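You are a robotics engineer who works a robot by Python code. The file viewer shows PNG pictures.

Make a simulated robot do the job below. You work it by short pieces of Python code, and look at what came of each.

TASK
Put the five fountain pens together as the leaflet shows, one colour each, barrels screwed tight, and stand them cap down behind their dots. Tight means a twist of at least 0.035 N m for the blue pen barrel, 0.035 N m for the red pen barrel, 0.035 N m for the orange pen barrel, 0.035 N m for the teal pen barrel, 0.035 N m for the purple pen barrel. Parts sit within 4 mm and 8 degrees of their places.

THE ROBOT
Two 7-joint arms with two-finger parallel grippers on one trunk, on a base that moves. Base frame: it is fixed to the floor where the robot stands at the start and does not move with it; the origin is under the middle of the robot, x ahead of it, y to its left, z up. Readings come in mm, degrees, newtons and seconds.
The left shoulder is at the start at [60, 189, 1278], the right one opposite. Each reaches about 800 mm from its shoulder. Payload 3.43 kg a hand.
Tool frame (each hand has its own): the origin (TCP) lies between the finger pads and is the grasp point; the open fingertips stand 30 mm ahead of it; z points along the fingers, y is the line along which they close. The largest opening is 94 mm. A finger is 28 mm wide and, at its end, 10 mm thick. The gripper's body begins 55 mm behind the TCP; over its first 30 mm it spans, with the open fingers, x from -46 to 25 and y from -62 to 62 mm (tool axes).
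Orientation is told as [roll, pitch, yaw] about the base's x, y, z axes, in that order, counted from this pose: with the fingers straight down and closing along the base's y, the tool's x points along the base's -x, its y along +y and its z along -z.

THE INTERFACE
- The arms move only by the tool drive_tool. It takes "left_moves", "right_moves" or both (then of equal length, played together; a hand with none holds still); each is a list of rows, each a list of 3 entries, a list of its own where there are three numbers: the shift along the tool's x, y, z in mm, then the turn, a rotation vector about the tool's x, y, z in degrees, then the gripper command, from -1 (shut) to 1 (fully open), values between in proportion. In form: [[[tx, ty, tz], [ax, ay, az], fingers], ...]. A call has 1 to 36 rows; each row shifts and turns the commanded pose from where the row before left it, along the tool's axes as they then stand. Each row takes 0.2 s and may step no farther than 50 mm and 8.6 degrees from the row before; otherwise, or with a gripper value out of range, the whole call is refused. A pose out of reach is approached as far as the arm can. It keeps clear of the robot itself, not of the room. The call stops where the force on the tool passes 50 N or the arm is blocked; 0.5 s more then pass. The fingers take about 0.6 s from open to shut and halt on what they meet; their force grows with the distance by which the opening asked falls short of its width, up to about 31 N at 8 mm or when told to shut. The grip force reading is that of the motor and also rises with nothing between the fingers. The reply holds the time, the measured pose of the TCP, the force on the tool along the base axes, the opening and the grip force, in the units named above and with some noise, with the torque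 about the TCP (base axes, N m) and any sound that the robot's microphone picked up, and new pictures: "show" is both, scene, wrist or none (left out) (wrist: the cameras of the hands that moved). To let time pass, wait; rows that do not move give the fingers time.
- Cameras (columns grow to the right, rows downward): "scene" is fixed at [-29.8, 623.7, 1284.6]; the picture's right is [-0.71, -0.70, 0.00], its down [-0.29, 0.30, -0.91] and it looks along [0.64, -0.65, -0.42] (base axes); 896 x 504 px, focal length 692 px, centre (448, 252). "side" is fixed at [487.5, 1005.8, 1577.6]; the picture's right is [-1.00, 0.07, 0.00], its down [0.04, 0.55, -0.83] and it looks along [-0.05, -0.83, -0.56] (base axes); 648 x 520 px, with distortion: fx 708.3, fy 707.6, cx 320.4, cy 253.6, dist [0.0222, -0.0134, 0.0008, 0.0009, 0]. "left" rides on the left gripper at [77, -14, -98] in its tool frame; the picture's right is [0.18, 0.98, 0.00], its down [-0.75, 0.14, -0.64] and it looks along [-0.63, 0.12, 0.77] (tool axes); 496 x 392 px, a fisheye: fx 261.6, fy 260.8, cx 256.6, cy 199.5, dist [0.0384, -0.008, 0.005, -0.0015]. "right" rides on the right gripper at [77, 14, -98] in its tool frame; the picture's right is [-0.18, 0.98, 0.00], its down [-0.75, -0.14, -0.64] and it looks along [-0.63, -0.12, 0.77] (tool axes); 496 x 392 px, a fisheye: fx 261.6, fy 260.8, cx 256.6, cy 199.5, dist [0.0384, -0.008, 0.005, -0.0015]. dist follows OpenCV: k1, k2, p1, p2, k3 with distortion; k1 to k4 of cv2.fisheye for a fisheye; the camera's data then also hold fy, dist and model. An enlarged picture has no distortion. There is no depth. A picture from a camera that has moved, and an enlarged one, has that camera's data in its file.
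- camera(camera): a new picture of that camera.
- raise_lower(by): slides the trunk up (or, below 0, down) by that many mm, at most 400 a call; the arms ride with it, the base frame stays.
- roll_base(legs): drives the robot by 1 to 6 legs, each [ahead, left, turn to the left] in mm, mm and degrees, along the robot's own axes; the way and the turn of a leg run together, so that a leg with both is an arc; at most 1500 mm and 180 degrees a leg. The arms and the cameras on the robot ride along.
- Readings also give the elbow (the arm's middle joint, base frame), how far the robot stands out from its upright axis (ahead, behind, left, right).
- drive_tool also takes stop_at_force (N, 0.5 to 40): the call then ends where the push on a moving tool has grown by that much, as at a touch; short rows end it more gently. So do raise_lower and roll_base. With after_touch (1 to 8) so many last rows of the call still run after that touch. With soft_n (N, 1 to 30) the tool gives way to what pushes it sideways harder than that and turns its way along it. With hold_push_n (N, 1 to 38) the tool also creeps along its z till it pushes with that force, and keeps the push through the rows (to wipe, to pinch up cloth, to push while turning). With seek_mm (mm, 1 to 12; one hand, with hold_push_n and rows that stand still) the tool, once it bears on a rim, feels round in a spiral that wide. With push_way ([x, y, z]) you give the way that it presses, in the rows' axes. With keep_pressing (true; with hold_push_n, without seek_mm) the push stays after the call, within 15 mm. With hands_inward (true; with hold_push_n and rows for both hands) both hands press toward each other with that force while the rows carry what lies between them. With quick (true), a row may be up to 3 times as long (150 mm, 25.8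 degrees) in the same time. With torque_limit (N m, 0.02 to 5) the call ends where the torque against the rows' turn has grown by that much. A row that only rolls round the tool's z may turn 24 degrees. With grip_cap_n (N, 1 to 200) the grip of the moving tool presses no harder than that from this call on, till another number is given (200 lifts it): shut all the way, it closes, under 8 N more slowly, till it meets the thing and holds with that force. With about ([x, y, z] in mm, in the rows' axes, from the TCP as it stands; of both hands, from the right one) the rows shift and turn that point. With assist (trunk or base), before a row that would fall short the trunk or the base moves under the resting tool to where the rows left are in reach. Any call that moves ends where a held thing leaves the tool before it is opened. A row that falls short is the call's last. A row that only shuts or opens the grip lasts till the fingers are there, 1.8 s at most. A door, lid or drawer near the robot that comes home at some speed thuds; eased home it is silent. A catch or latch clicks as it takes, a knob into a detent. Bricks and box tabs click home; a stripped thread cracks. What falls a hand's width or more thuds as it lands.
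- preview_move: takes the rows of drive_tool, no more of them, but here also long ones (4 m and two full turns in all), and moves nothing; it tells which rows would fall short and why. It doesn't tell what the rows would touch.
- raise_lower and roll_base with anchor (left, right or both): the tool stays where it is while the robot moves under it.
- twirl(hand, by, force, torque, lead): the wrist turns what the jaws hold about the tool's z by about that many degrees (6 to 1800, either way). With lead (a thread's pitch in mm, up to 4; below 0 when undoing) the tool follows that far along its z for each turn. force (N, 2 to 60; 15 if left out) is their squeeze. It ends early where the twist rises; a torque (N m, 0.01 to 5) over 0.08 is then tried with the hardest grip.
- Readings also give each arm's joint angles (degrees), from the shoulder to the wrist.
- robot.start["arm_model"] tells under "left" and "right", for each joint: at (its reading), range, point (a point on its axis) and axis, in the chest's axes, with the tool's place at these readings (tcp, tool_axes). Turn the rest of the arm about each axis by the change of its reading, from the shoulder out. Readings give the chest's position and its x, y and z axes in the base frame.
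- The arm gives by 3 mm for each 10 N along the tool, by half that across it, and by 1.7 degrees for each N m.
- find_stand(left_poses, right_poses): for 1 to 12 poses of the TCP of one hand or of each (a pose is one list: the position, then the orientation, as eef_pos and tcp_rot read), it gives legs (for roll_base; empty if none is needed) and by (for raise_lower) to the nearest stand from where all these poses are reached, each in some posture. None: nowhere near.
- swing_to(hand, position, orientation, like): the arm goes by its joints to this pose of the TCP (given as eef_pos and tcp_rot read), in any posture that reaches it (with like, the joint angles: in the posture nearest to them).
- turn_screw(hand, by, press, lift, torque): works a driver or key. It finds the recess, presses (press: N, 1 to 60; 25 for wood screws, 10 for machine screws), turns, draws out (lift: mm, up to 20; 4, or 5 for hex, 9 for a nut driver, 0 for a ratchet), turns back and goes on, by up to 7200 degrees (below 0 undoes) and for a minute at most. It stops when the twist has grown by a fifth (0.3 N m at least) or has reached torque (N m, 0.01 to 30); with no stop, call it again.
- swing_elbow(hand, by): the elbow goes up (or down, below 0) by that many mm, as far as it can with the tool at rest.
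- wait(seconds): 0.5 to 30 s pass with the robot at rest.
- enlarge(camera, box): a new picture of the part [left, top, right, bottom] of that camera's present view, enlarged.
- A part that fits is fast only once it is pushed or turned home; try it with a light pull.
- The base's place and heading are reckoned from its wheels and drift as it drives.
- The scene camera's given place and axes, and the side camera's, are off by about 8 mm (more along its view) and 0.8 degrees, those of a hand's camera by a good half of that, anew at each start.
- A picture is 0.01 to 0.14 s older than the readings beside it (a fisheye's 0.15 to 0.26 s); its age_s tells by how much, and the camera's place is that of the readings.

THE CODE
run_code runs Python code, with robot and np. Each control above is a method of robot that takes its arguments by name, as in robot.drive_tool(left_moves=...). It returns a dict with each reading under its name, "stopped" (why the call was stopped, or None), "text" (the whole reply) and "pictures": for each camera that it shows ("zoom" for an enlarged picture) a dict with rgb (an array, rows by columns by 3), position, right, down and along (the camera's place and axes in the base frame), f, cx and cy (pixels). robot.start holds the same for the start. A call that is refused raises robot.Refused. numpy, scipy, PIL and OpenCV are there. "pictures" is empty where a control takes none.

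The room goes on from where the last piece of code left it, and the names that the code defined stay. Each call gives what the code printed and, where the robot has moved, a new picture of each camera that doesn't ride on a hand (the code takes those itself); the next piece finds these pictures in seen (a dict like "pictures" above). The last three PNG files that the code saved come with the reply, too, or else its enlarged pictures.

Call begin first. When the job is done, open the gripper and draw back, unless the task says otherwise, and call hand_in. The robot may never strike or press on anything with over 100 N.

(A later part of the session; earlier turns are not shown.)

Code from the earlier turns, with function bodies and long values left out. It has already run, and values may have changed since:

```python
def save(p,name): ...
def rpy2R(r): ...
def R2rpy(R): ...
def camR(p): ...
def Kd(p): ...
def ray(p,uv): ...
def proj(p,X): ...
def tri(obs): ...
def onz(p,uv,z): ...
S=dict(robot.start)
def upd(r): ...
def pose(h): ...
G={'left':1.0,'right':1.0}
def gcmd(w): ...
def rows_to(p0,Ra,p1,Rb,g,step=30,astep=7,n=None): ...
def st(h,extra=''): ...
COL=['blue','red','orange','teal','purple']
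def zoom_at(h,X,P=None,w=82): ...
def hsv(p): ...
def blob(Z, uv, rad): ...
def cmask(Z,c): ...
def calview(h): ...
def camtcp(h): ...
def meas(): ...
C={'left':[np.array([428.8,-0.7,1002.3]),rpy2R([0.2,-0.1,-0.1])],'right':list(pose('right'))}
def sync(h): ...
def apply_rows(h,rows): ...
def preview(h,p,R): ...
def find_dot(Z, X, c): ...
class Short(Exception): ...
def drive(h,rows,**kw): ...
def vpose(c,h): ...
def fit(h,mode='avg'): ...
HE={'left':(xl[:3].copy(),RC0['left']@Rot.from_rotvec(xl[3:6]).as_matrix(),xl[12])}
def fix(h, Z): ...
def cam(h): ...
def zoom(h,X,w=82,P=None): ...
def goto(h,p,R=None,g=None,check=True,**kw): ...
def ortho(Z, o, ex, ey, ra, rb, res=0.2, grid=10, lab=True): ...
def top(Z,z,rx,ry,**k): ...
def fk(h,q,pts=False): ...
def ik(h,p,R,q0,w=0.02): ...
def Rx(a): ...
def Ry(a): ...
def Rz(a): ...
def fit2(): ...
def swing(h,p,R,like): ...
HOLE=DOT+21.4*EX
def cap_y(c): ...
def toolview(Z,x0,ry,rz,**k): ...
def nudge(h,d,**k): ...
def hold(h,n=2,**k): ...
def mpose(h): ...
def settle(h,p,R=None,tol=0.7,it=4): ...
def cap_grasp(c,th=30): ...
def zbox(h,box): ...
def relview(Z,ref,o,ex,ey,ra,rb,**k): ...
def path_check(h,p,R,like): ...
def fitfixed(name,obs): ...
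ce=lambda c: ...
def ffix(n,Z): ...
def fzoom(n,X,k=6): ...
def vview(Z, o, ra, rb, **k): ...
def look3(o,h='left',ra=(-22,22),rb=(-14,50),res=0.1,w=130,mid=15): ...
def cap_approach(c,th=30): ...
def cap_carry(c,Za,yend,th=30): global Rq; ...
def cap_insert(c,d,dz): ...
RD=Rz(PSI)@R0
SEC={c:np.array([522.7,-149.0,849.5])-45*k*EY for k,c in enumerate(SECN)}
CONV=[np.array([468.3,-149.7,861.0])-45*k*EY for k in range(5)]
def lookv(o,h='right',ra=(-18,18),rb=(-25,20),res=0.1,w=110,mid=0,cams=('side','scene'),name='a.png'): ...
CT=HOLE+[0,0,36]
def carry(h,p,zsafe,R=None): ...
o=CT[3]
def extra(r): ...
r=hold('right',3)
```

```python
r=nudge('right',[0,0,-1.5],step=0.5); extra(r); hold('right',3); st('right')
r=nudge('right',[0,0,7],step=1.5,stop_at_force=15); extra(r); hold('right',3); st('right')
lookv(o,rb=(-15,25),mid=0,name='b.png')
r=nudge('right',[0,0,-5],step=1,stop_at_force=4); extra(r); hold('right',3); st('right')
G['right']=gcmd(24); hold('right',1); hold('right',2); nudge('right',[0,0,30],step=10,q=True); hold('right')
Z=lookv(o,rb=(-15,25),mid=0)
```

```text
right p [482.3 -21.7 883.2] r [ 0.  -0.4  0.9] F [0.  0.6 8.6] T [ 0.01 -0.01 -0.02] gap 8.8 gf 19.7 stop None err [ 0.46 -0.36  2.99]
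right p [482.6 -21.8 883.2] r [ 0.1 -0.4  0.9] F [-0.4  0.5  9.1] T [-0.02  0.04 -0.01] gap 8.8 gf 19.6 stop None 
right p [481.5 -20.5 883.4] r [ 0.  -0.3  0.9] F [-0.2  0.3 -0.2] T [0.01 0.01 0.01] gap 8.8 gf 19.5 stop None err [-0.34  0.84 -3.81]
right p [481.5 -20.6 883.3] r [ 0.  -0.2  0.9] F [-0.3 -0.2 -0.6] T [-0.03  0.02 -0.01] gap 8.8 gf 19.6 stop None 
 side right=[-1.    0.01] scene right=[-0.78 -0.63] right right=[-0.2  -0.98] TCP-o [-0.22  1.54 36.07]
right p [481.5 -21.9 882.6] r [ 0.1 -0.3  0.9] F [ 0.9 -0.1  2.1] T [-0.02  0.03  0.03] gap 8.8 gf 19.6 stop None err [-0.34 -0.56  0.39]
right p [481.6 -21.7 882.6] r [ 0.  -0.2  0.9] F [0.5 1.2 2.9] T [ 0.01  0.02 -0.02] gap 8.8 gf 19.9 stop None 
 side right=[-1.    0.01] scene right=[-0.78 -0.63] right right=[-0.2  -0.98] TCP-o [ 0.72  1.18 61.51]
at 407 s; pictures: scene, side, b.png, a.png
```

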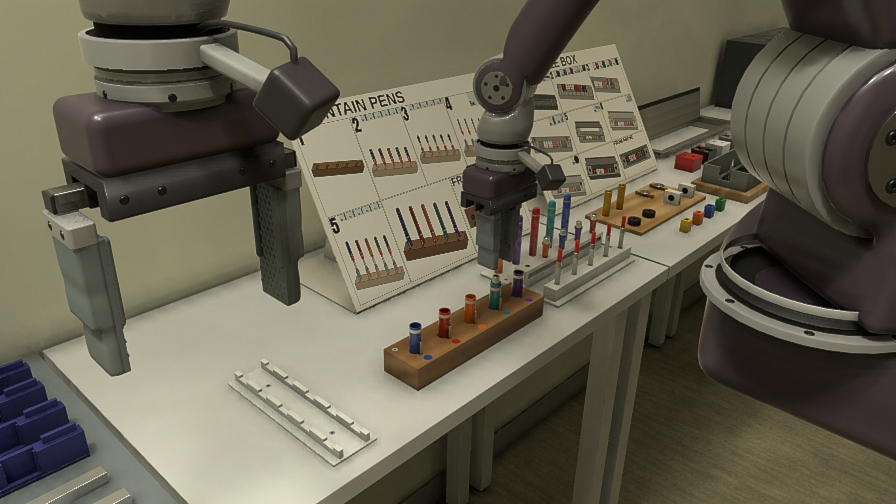

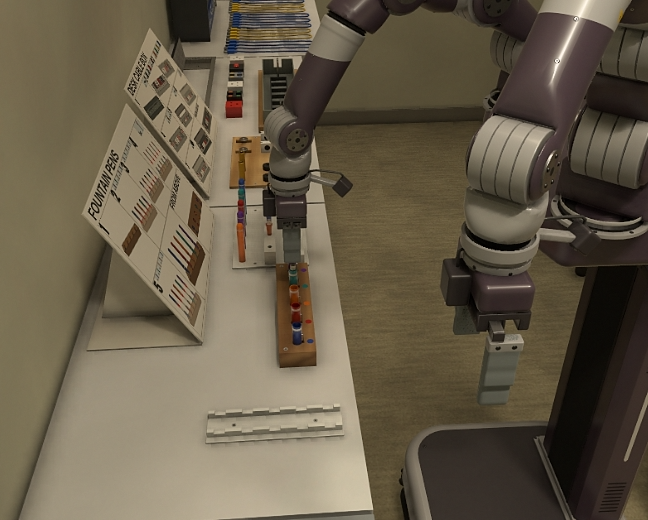

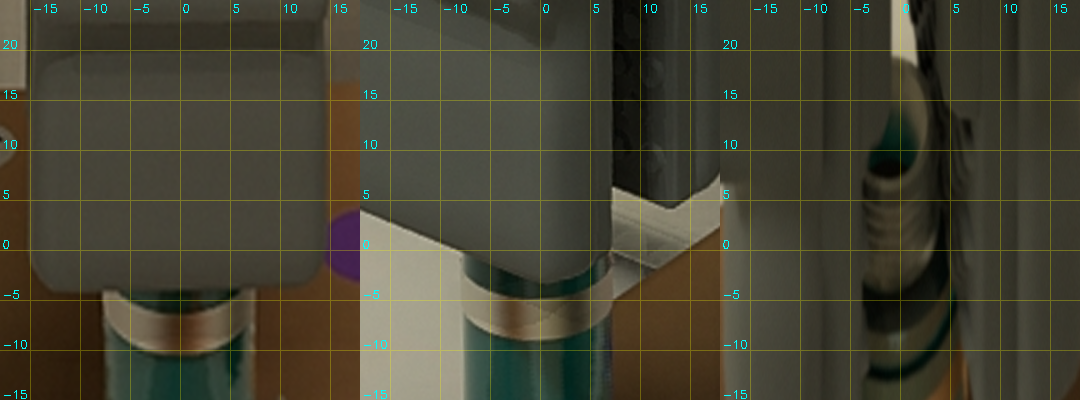

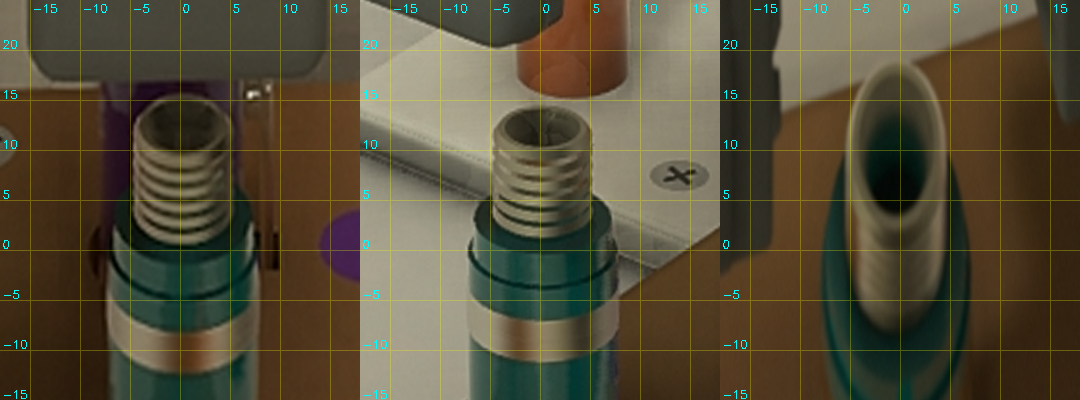

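```python
def sec_fetch(c):
    o=SEC[c]; h='right'
    G[h]=gcmd(24); carry(h,o+[0,0.3,36],935,RD); settle(h,o+[0,0.3,36],RD,tol=0.6)
    Z=zoom(h,o,w=110); a=top(Z,849.5,(o[0]-15,o[0]+15),(o[1]-15,o[1]+15),res=0.1,grid=5); print('TCP at pick',Z['tp'],o)
    r=nudge(h,[0,0,-13.0],step=2.5,stop_at_force=4,q=True); assert not r['stopped']; hold(h)
    G[h]=-1; hold(h,1,grip_cap_n=18); hold(h,3); st(h); assert 8<S['right_finger_gap']<10.5
    r=nudge(h,[0,0,10],step=2,stop_at_force=6,q=True); assert not r['stopped']
    r=nudge(h,[0,0,30],step=5,stop_at_force=6,q=True); assert not r['stopped']
    o=CT[COL.index(c)]
    carry(h,o+[0.3,0,85],970,RD); settle(h,o+[0.3,0,85],RD)
    r=nudge(h,[0,0,-25],step=3,stop_at_force=3); hold(h)
    lookv(o,rb=(-15,35),mid=5); save(a,'b.png')
def sec_insert(c,d):
    h='right'; o=CT[COL.index(c)]
    nudge(h,[d[0],d[1],0],q=True); hold(h,1); m=mpose(h)[0]
    r=nudge(h,[0,0,881.0-m[2]],step=1.5,stop_at_force=7); extra(r); snap='snap' in r['text']; hold(h,3); st(h)
    if S['right_eef_pos'][2]>886: lookv(o,rb=(-15,35)); print('NOT HOME'); return False
    for k in range(4):
        if S['right_contact_force'][2]>7.5: break
        r=nudge(h,[0,0,-1],step=0.5,q=True); extra(r); snap|='snap' in r['text']; r=hold(h,3); extra(r); snap|='snap' in r['text']; st(h)
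    if not snap: lookv(o,rb=(-15,35)); print('NO SNAP'); return False
    nudge(h,[0,0,2.5],step=1,q=True); G[h]=gcmd(24); hold(h,1); hold(h,2); nudge(h,[0,0,35],step=10,q=True); hold(h)
    lookv(o,rb=(-15,22),res=0.15,name='c.png'); return True
sec_fetch('orange')
```

```text
settled [ 522.93 -194.12  885.9 ] err [ 0.38  0.42 -0.4 ] [-0.04  0.08 -0.18]
TCP at pick [ 522.93 -194.12  885.9 ] [ 523.31 -194.    849.5 ]
right p [ 524.4 -193.4  870.7] r [-0.3  0.4  0.7] F [-1.   0.5  1.5] T [0.02 0.01 0.  ] gap 8.8 gf 20.8 stop None 
settled [480.86  28.33 933.67] err [-0.28  0.07 -0.64] [-0.04 -0.05 -0.04]
right p [481.4  28.5 908.1] r [-0.1  0.   0.8] F [ 1.  -0.5 -0.2] T [0.02 0.   0.01] gap 8.8 gf 20.8 stop None err [-0.67 -0.87 -2.84]
 side right=[-1.    0.01] scene right=[-0.75 -0.66] right right=[-0.19 -0.98] TCP-o [ 1.04  0.57 60.19]
at 429 s; pictures: scene, side, a.png, b.png
```

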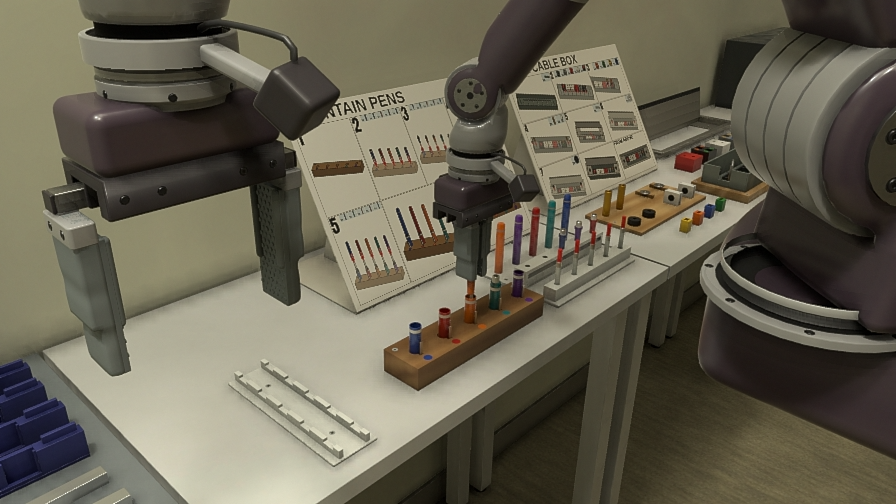

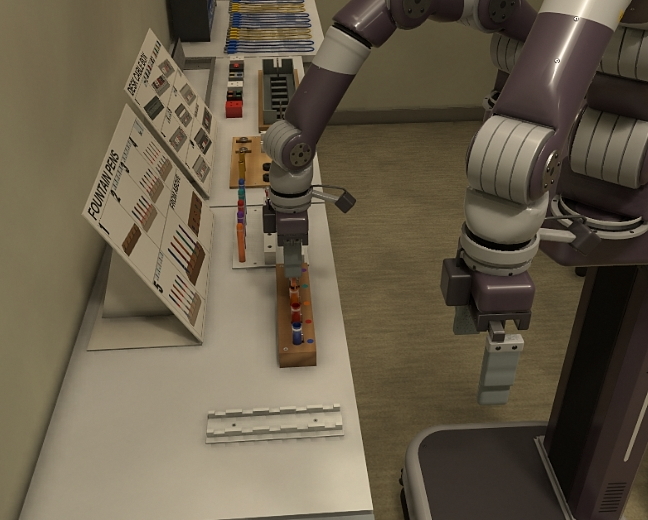

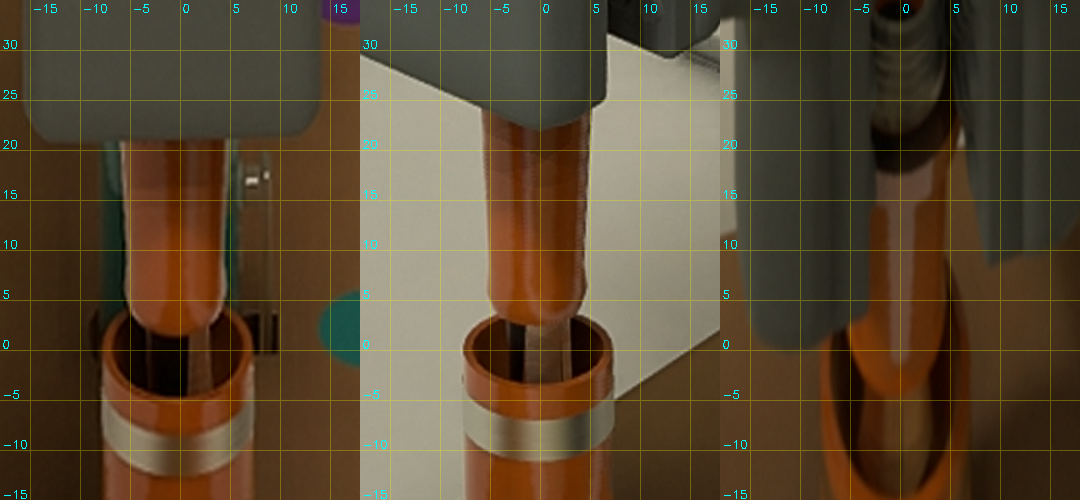

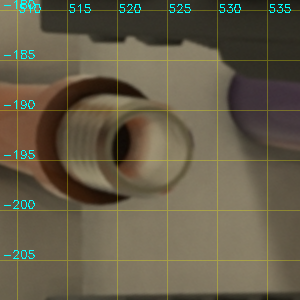

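```python
if sec_insert('orange',(-0.4,0)): sec_fetch('blue')
```

```text
right p [482.5  28.7 881.7] r [-0.1  0.   0.8] F [ 0.  -1.5  0.5] T [-0.05 -0.01  0.01] gap 8.8 gf 20.6 stop None err [ 0.83 -0.67 -2.03]
  >> ['heard: snap']
right p [482.5  28.5 881.8] r [-0.2  0.   0.8] F [-0.6 -0.9  0.2] T [-0.05  0.   -0.04] gap 8.8 gf 21.6 stop None 
right p [481.9  29.7 881.3] r [-0.1 -0.1  0.8] F [-0.3 -0.3  2.4] T [ 0.01 -0.03 -0.01] gap 8.8 gf 20.8 stop None 
right p [482.1  29.9 881.2] r [-0.1  0.   0.8] F [-0.6 -1.   5.4] T [ 0.    0.01 -0.02] gap 8.8 gf 21.1 stop None 
right p [482.4  30.2 881.1] r [-0.1  0.   0.8] F [-1.2 -0.3  7.5] T [-0.02  0.04  0.01] gap 8.8 gf 21.2 stop None 
right p [482.3  30.  881. ] r [ 0.  -0.1  0.8] F [-0.1  0.7  9.5] T [0.   0.03 0.  ] gap 8.8 gf 21.3 stop None 
 side right=[-1.    0.01] scene right=[-0.75 -0.66] right right=[-0.19 -0.98] TCP-o [ 2.13  0.1  66.41]
settled [ 524.17 -238.9   885.76] err [-0.25  0.21 -0.26] [ 0.09  0.08 -0.08]
TCP at pick [ 524.17 -238.9   885.76] [ 523.92 -238.99  849.5 ]
right p [ 524.9 -239.7  873.9] r [-0.1 -0.1  0.9] F [ 0.5  0.5 -0.1] T [ 0.03  0.06 -0.02] gap 8.6 gf 20.9 stop None 
settled [478.94 129.62 932.75] err [ 0.28 -1.23  0.28] [ 0.01 -0.01  0.36]
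right p [480.7 127.7 907.8] r [-0.1  0.1  0.8] F [-0.5 -0.4 -0.1] T [0.06 0.   0.  ] gap 8.6 gf 21.0 stop None err [-0.48 -0.22 -1.99]
 side right=[-1.    0.02] scene right=[-0.69 -0.72] right right=[-0.19 -0.98] TCP-o [ 1.65  0.2  60.31]
at 468 s; pictures: scene, side, c.png, a.png, b.png
```

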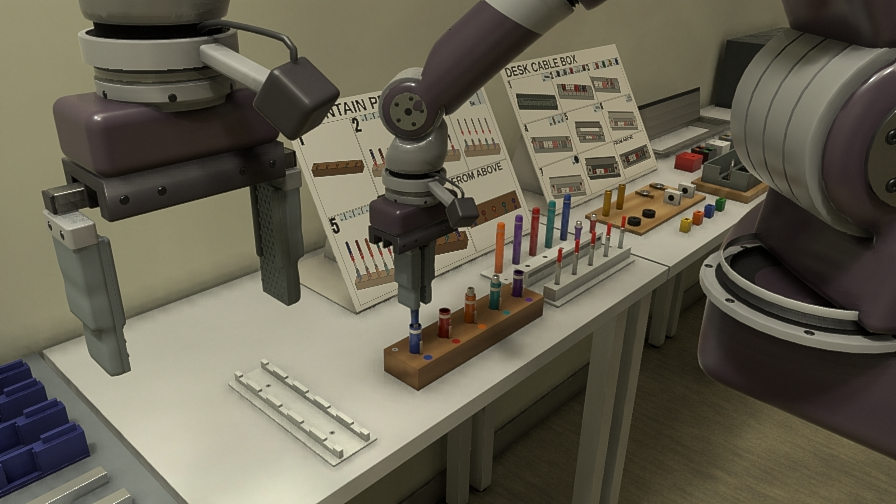

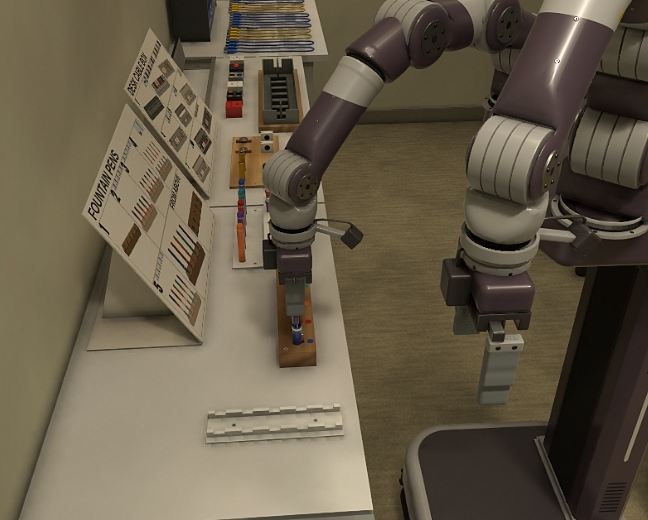

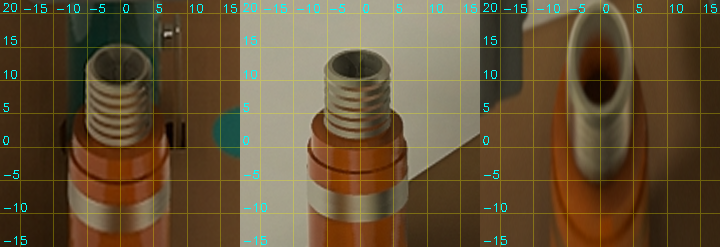

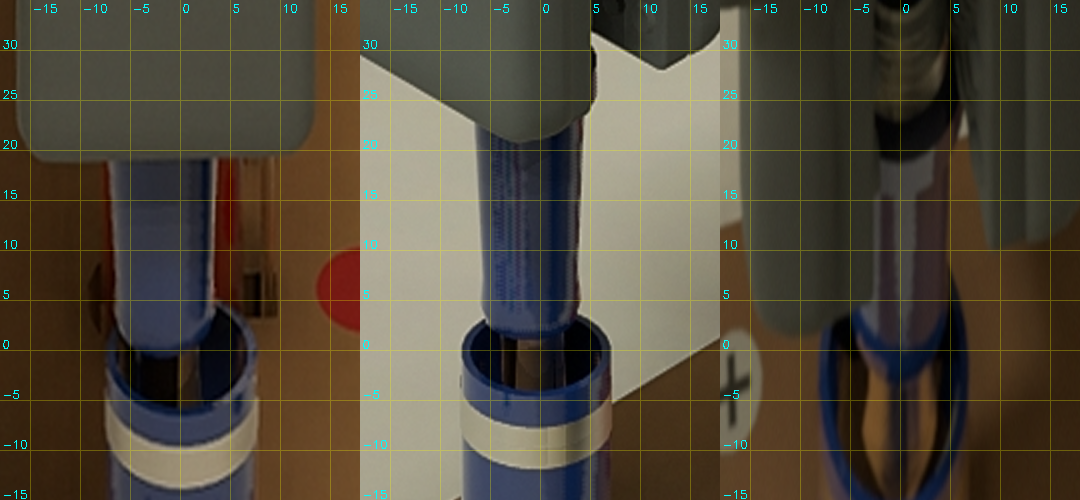

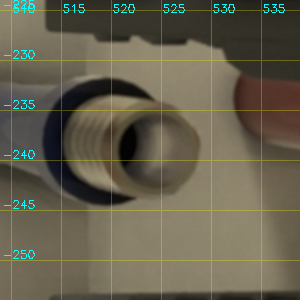

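```python
if sec_insert('blue',(-1.7,0.6)): sec_fetch('purple')
```

```text
right p [479.  129.6 882.3] r [ 0.  -0.1  0.9] F [-0.8  0.   3.9] T [-0.01 -0.05  0.  ] gap 8.6 gf 21.1 stop None err [-0.48  1.08 -0.95]
  >> ['heard: snap']
right p [479.1 129.5 882.3] r [ 0.  -0.1  0.9] F [-1.1 -0.1  4.1] T [-0.02  0.02  0.03] gap 8.6 gf 20.7 stop None 
right p [479.2 129.5 882.2] r [ 0.  -0.1  0.9] F [-0.1 -0.3  6.8] T [0.01 0.   0.  ] gap 8.6 gf 21.4 stop None 
right p [479.1 129.4 882.2] r [ 0.1 -0.1  0.9] F [0.  0.5 8.7] T [0.04 0.01 0.04] gap 8.6 gf 21.0 stop None 
 side right=[-1.    0.02] scene right=[-0.69 -0.72] right right=[-0.18 -0.98] TCP-o [-0.59 -0.45 66.57]
settled [ 524.41 -283.16  884.92] err [ 0.12 -0.52  0.58] [ 0.02 -0.04 -0.05]
TCP at pick [ 524.41 -283.16  884.92] [ 524.53 -283.99  849.5 ]
right p [ 523.6 -284.3  871.3] r [ 0.1 -0.1  0.9] F [-0.3  0.7  1.1] T [0.04 0.02 0.  ] gap 8.6 gf 20.5 stop None 
settled [482.15 -71.34 933.33] err [-0.22 -0.25 -0.31] [-0.1  -0.01 -0.15]
right p [481.4 -72.2 909. ] r [0.  0.  0.9] F [ 0.9 -0.7  0.2] T [ 0.03 -0.01  0.  ] gap 8.6 gf 20.2 stop None err [-0.95 -0.84 -2.53]
 side right=[-1.    0.01] scene right=[-0.8 -0.6] right right=[-0.18 -0.98] TCP-o [ 0.12  0.29 60.77]
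at 501 s; pictures: scene, side, c.png, a.png, b.png
```

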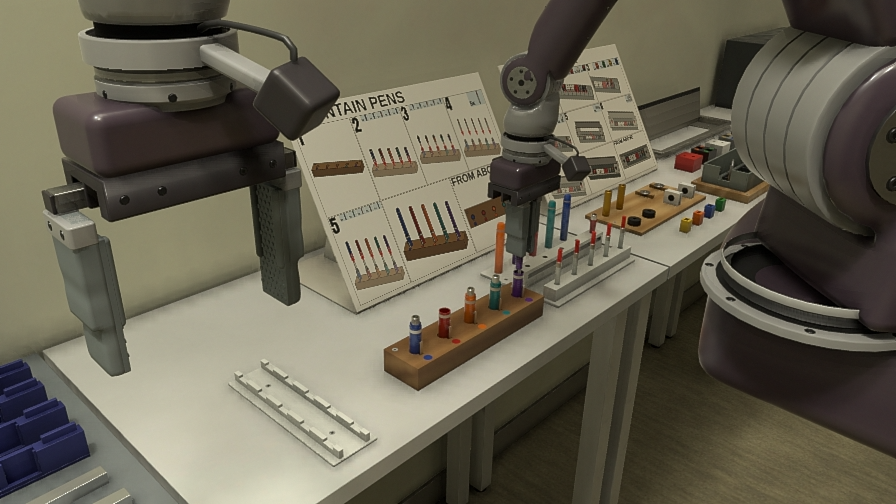

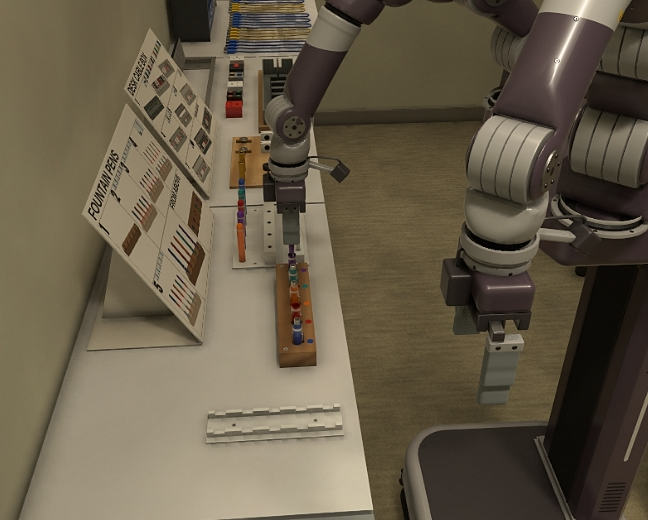

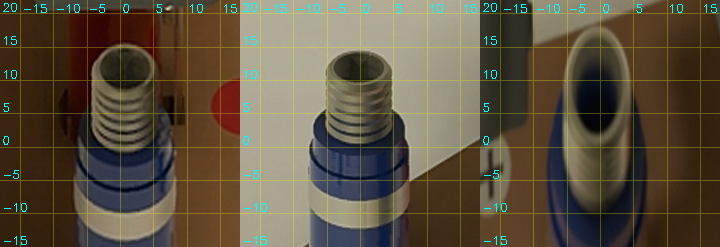

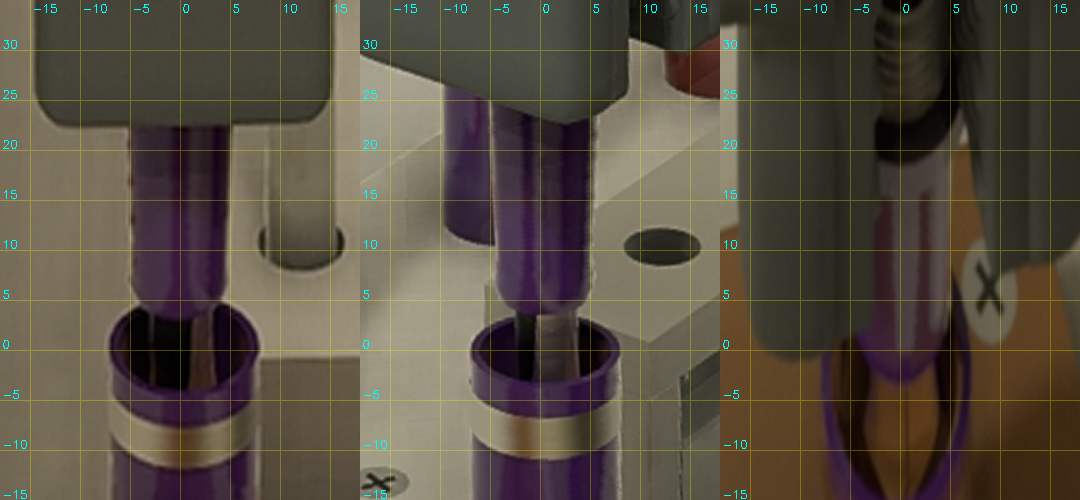

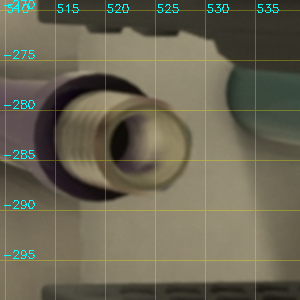

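```python
if sec_insert('purple',(-0.3,0.1)): sec_fetch('red')
```

```text
right p [480.7 -71.4 880.6] r [0.  0.  0.9] F [-0.6  0.1  4.5] T [-0.02  0.08 -0.02] gap 8.6 gf 20.4 stop None err [-1.35 -0.14 -3.15]
  >> ['heard: snap']
right p [480.7 -71.2 880.8] r [0.  0.1 0.9] F [-0.1 -0.1  3.2] T [-0.02  0.    0.  ] gap 8.6 gf 20.5 stop None 
right p [481.  -71.  880.7] r [0.  0.  0.9] F [-0.6  0.3  3.4] T [0.02 0.04 0.  ] gap 8.6 gf 20.2 stop None 
right p [481.  -71.3 880.7] r [ 0.  -0.1  0.9] F [0.1 0.6 7. ] T [ 0.03  0.06 -0.02] gap 8.6 gf 19.5 stop None 
right p [481.1 -71.4 880.6] r [ 0.1 -0.1  0.9] F [-0.1  0.5  9.6] T [-0.01  0.02 -0.02] gap 8.6 gf 20.1 stop None 
 side right=[-1.    0.01] scene right=[-0.8 -0.6] right right=[-0.18 -0.98] TCP-o [-0.47 -0.36 66.95]
settled [ 525.3  -328.31  885.52] err [-0.16 -0.37 -0.02] [0.3  0.35 0.34]
TCP at pick [ 524.78 -328.93  885.26] [ 525.14 -328.98  849.5 ]
right p [ 524.9 -329.5  870.8] r [-0.1  0.3  0.9] F [-0.5  0.7  0.3] T [-0.01  0.01  0.03] gap 8.6 gf 20.0 stop None 
settled [479.9   77.78 932.34] err [0.   0.62 0.68] [ 0.04  0.05 -0.14]
right p [480.9  78.7 906.8] r [-0.1  0.   0.8] F [-0.2  0.2 -0.3] T [-0.02  0.04  0.04] gap 8.6 gf 19.4 stop None err [-0.46 -0.82 -5.32]
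 side right=[-1.    0.02] scene right=[-0.73 -0.69] right right=[-0.2  -0.98] TCP-o [ 0.69  1.02 59.27]
at 539 s; pictures: scene, side, c.png, a.png, b.png
```

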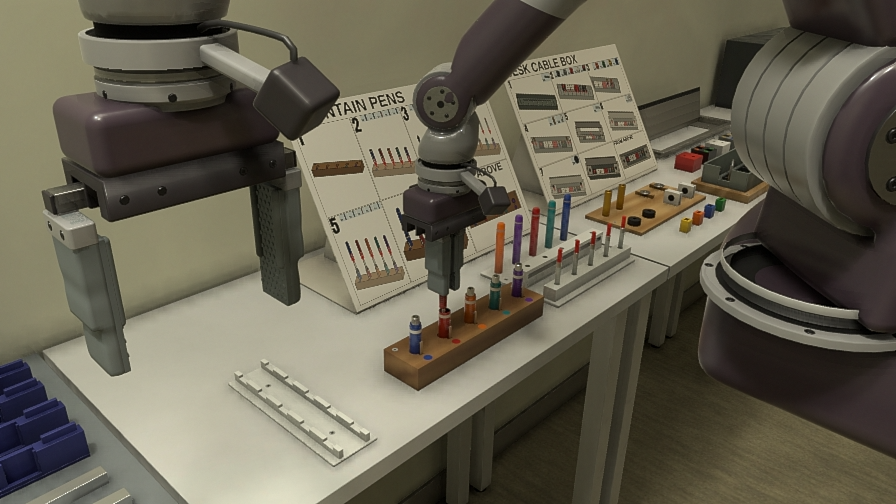

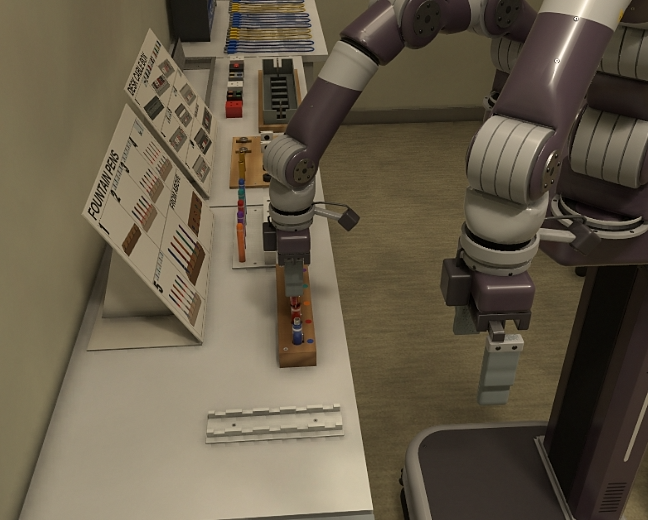

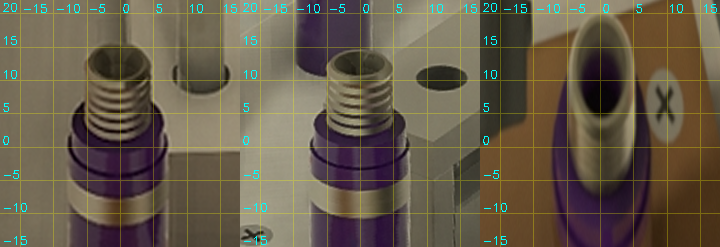

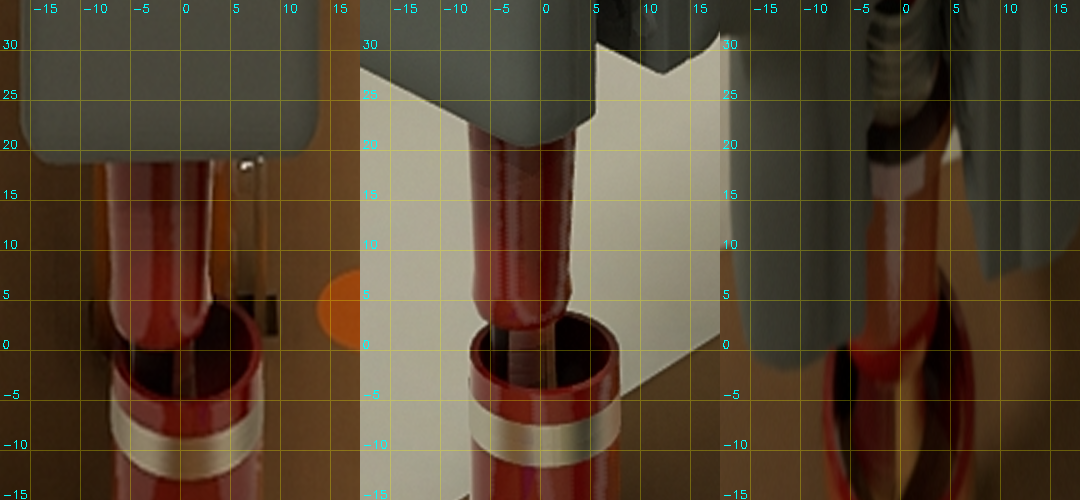

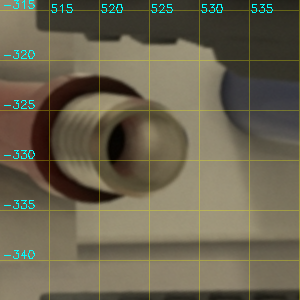

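```python
def resync(h): C[h]=list(mpose(h))
resync('right'); nudge('right',[-2.3,-0.5,0]); hold('right'); Z=lookv(CT[1],rb=(-15,22),mid=5)
```

```text
right p [478.2  79.  906.5] r [-0.1 -0.1  0.9] F [-0.7  0.2 -0.9] T [-0.01  0.04 -0.02] gap 8.6 gf 19.2 stop None err [ 0.21  0.08 -0.79]
 side right=[-1.    0.02] scene right=[-0.73 -0.69] right right=[-0.19 -0.98] TCP-o [-1.77  0.72 59.66]
at 540 s; pictures: scene, side, a.png
```

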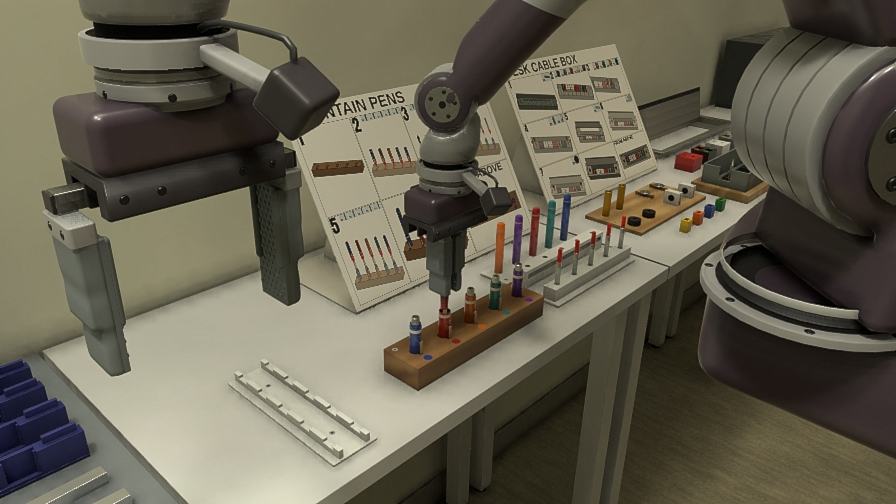

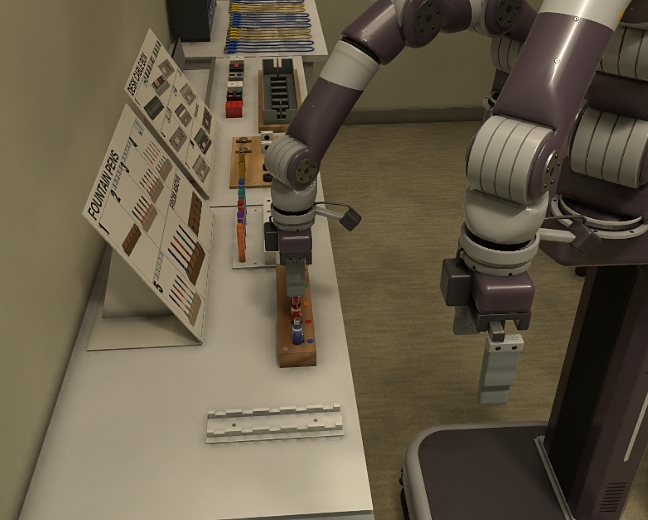

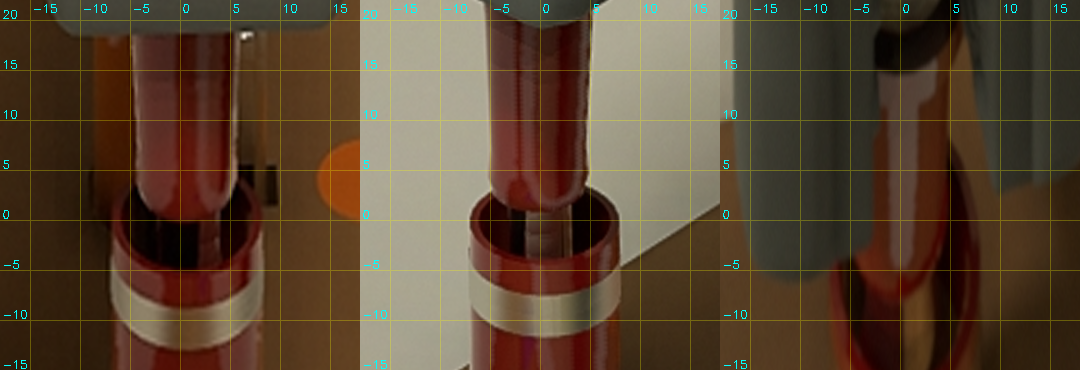

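```python
if sec_insert('red',(0,-0.5)):
    o=CONV[0]; h='right'; resync(h)
    G[h]=gcmd(22); carry(h,o+[0,0,36],935,RD); settle(h,o+[0,0,36],RD,tol=0.6)
    Z=lookv(o,rb=(-62,10),mid=-20,w=130,res=0.13)
    save(top(Z,861,(o[0]-30,o[0]+15),(o[1]-15,o[1]+15),res=0.1,grid=5),'b.png')
```

```text
right p [479.3  78.4 882.5] r [-0.1 -0.2  0.8] F [0.5 0.1 3.5] T [ 0.06 -0.01 -0.01] gap 8.6 gf 20.0 stop None err [ 1.31 -0.02  1.48]
  >> ['heard: snap']
right p [479.3  78.4 882.5] r [-0.1 -0.2  0.8] F [-0.3  0.1  3.6] T [-0.01 -0.01  0.04] gap 8.6 gf 19.5 stop None 
right p [479.   78.8 882.3] r [-0.1 -0.2  0.8] F [-0.7 -0.2  6.6] T [ 0.02  0.01 -0.04] gap 8.6 gf 19.3 stop None 
right p [479.   78.8 882.3] r [-0.1 -0.2  0.8] F [ 0.  -0.4  6.3] T [ 0.03 -0.05  0.01] gap 8.6 gf 19.5 stop None 
right p [479.2  78.9 881.7] r [-0.1 -0.2  0.8] F [-0.4  0.1  8.9] T [ 0.   -0.01 -0.01] gap 8.6 gf 19.4 stop None 
 side right=[-1.    0.02] scene right=[-0.73 -0.69] right right=[-0.17 -0.99] TCP-o [-3.33 -0.83 65.57]
settled [ 468.11 -150.55  897.27] err [ 0.19  0.85 -0.27] [ 0.04 -0.05 -0.09]
 side right=[-1.    0.02] scene right=[-0.84 -0.55] right right=[-0.19 -0.98] TCP-o [-0.13  0.96 36.29]
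at 560 s; pictures: scene, side, c.png, a.png, b.png
```

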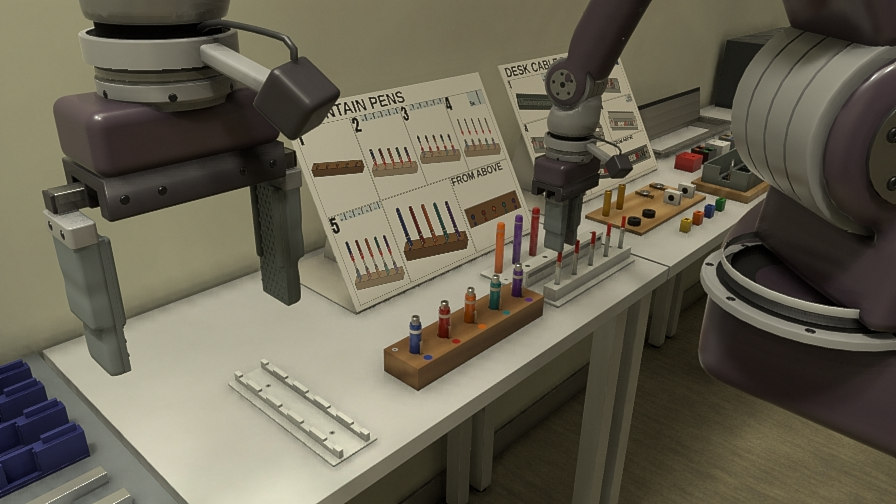

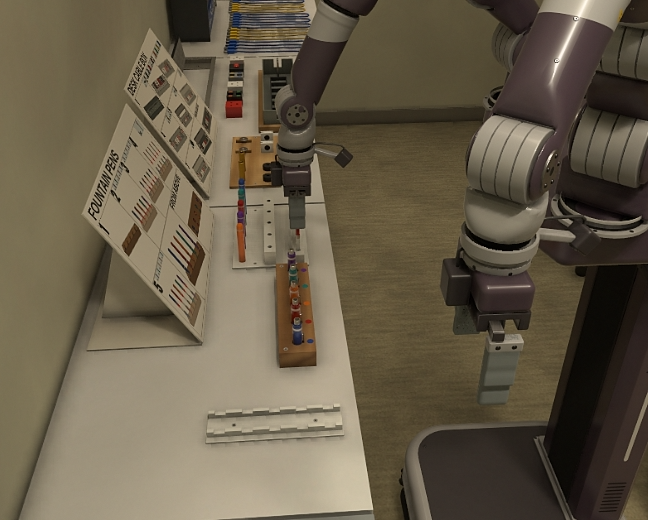

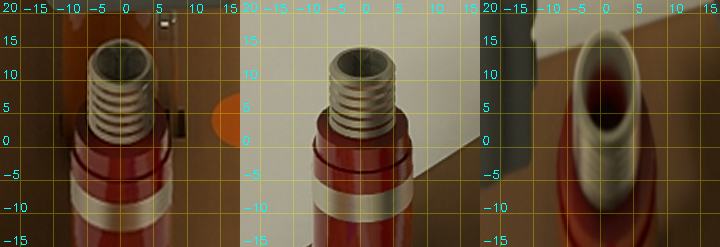

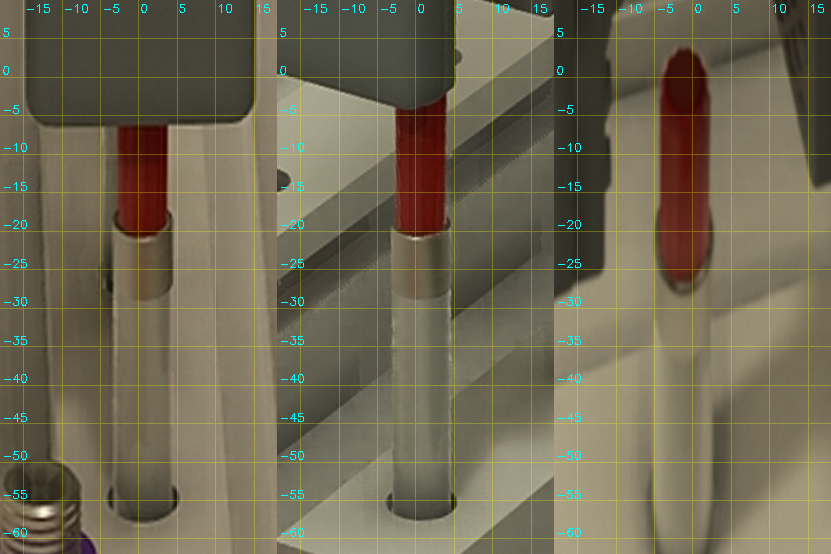

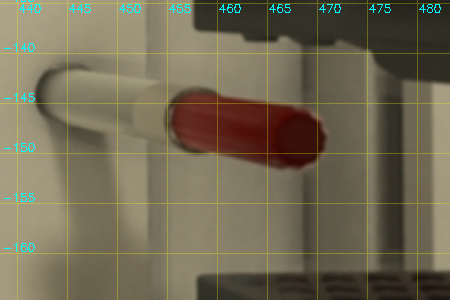

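```python
r=nudge(h,[0,0,-23.5],step=3,stop_at_force=4); hold(h)
G[h]=-1; hold(h,1,grip_cap_n=18); hold(h,3); st(h)
r=nudge(h,[0,0,10],step=2,stop_at_force=6); assert not r['stopped']
r=nudge(h,[0,0,50],step=5,stop_at_force=6); hold(h)
m=mpose(h)[0]; print(m)
Z=lookv(m,rb=(-100,-20),mid=-60,w=150,res=0.12)
```

```text
right p [ 468.7 -148.4  875.1] r [ 0.1 -0.3  0.9] F [-0.5 -0.5 -0.1] T [-0.04 -0.01 -0.01] gap 21.9 gf 0.1 stop None err [1.18 1.21 2.7 ]
right p [ 468.7 -148.9  875.5] r [0.  0.  0.4] F [-0.6 -1.   0.2] T [ 0.01 -0.02 -0.02] gap 5.3 gf 18.8 stop None 
right p [ 468.4 -148.5  883.5] r [0.  0.  0.4] F [-0.4  0.  -0.6] T [ 0.01 -0.01  0.  ] gap 5.3 gf 19.0 stop None err [0.88 1.11 1.1 ]
right p [ 467.  -150.1  935.3] r [0.  0.  0.4] F [-0.8 -0.6 -1.6] T [0.02 0.01 0.  ] gap 5.3 gf 19.3 stop None err [-0.52 -0.49  2.9 ]
[ 467.54 -149.05  934.53]
 side right=[-1.    0.02] scene right=[-0.84 -0.55] right right=[-0.19 -0.98] TCP-o [0. 0. 0.]
at 569 s; pictures: scene, side, a.png
```

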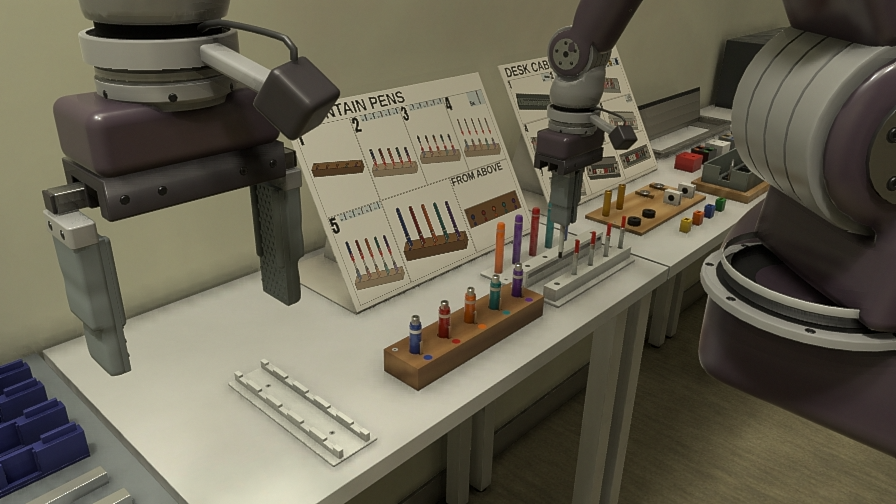

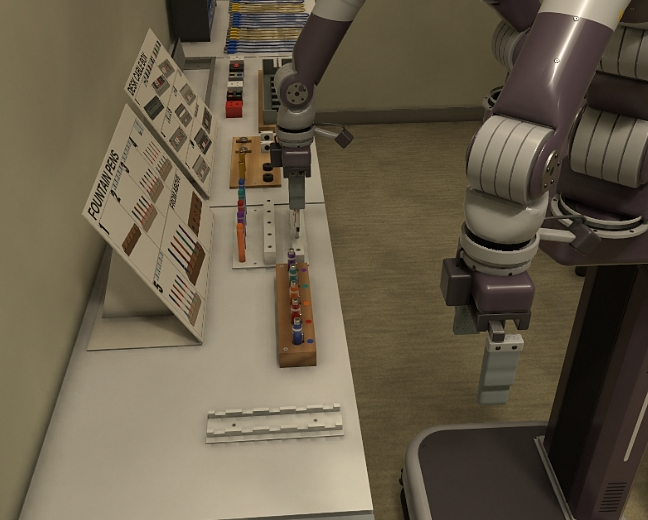

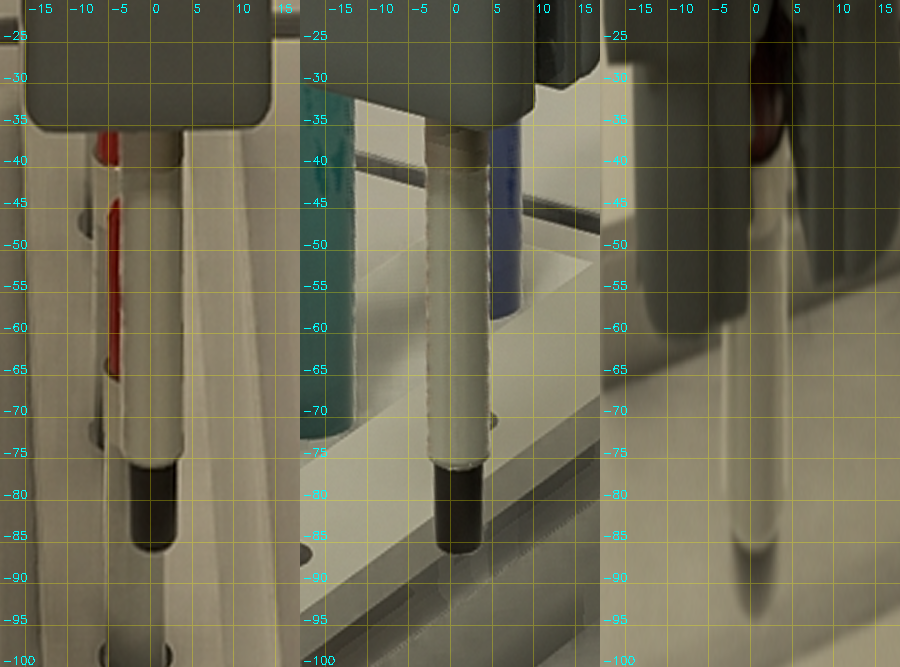

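```python
ST=HOLE+[0,0,48.3]
o=ST[4]
carry(h,o+[0.2,0,95],965,RD); settle(h,o+[0.2,0,95],RD)
nudge(h,[0,0,-7],step=2,stop_at_force=3); hold(h)
Z=lookv(o,ra=(-12,12),rb=(-15,25),mid=3,w=82,res=0.075)
```

```text
settled [482.33 -72.37 955.87] err [-0.49  0.78 -0.55] [ 0.16 -0.29 -0.29]
right p [481.3 -72.2 947.9] r [0.1 0.  0.5] F [ 0.3  1.  -0.1] T [-0.01 -0.04  0.03] gap 5.3 gf 19.0 stop None err [0.52 0.06 1.36]
 side right=[-1.    0.01] scene right=[-0.8 -0.6] right right=[-0.19 -0.98] TCP-o [ 0.06 -0.09 87.89]
at 576 s; pictures: scene, side, a.png
```

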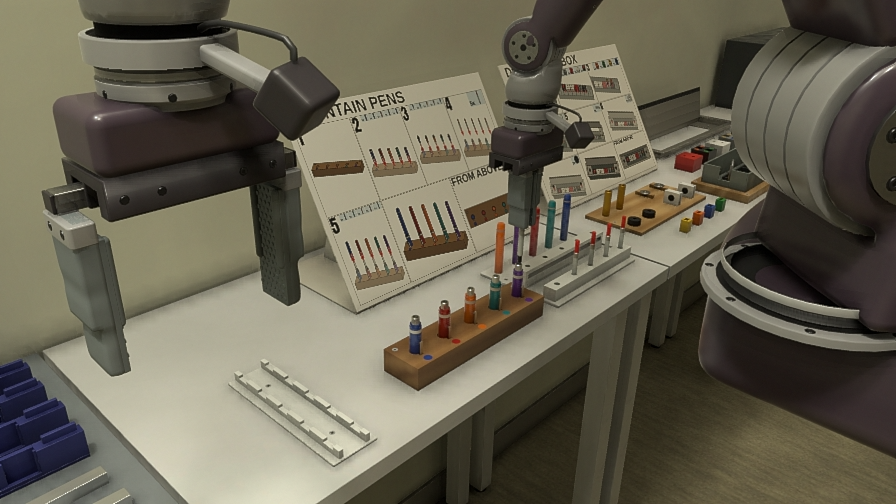

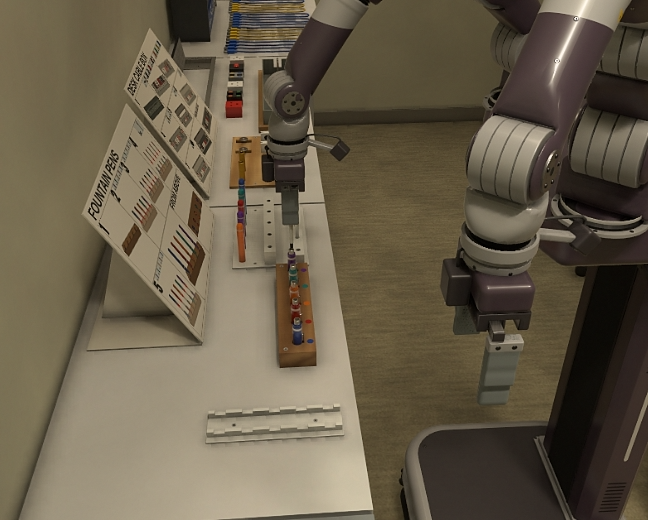

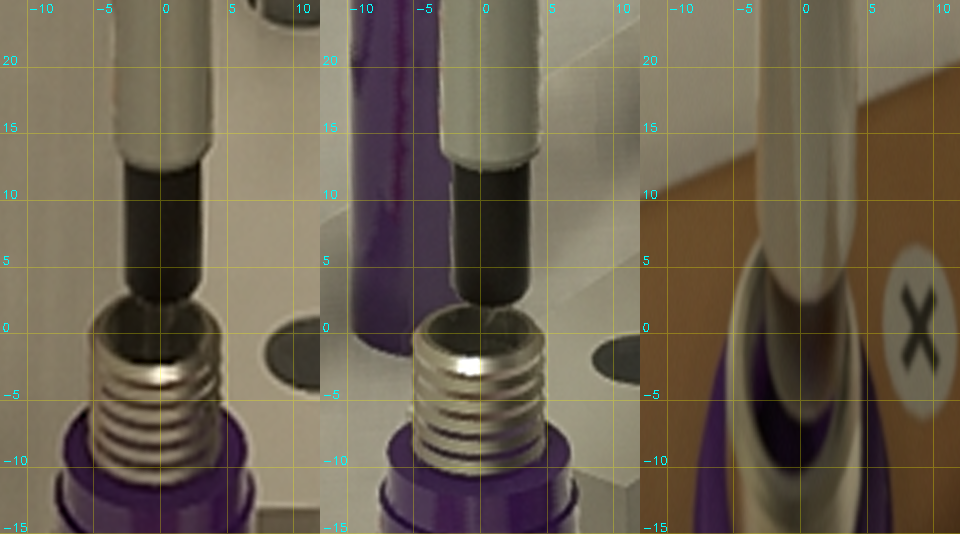

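```python
nudge(h,[0.6,0.7,0],q=True)
r=nudge(h,[0,0,-11],step=1.5,stop_at_force=3); extra(r); hold(h)
Z=lookv(o,ra=(-12,12),rb=(-15,15),mid=3,w=82,res=0.075,name='b.png')
if not r['stopped']:
    r=nudge(h,[0,0,-12],step=1,stop_at_force=4); extra(r); r=hold(h,3); st(h); extra(r)
    Z=lookv(o,ra=(-12,12),rb=(-15,45),mid=10,w=110,res=0.1)
```

```text
right p [482.6 -70.8 938.9] r [0.1 0.  0.5] F [ 0.2  0.9 -0.2] T [0.   0.   0.01] gap 5.3 gf 19.4 stop None err [1.22 0.76 3.36]
 side right=[-1.    0.01] scene right=[-0.8 -0.6] right right=[-0.2  -0.98] TCP-o [ 0.79  0.97 77.62]
right p [482.8 -70.9 939.1] r [0.1 0.  0.5] F [0.4 0.7 3.4] T [0.03 0.01 0.01] gap 5.3 gf 18.7 stop stopped in row 4 (right hand): the force on the tool changed by as much as was asked; the commanded pose now lies on the row's line, as far along as the tool got err [0. 0. 0.]
  >> ['heard: snap', "stopped in row 4 (right hand): the force on the tool changed by as much as was asked; the commanded pose now lies on the row's line, as far along as the tool got"]
right p [482.7 -71.  939.1] r [0.1 0.  0.5] F [-0.3  0.1  2.2] T [0.05 0.   0.02] gap 5.3 gf 19.0 stop None 
 side right=[-1.    0.01] scene right=[-0.8 -0.6] right right=[-0.2  -0.98] TCP-o [ 0.9   0.73 77.83]
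at 581 s; pictures: scene, side, b.png, a.png
```

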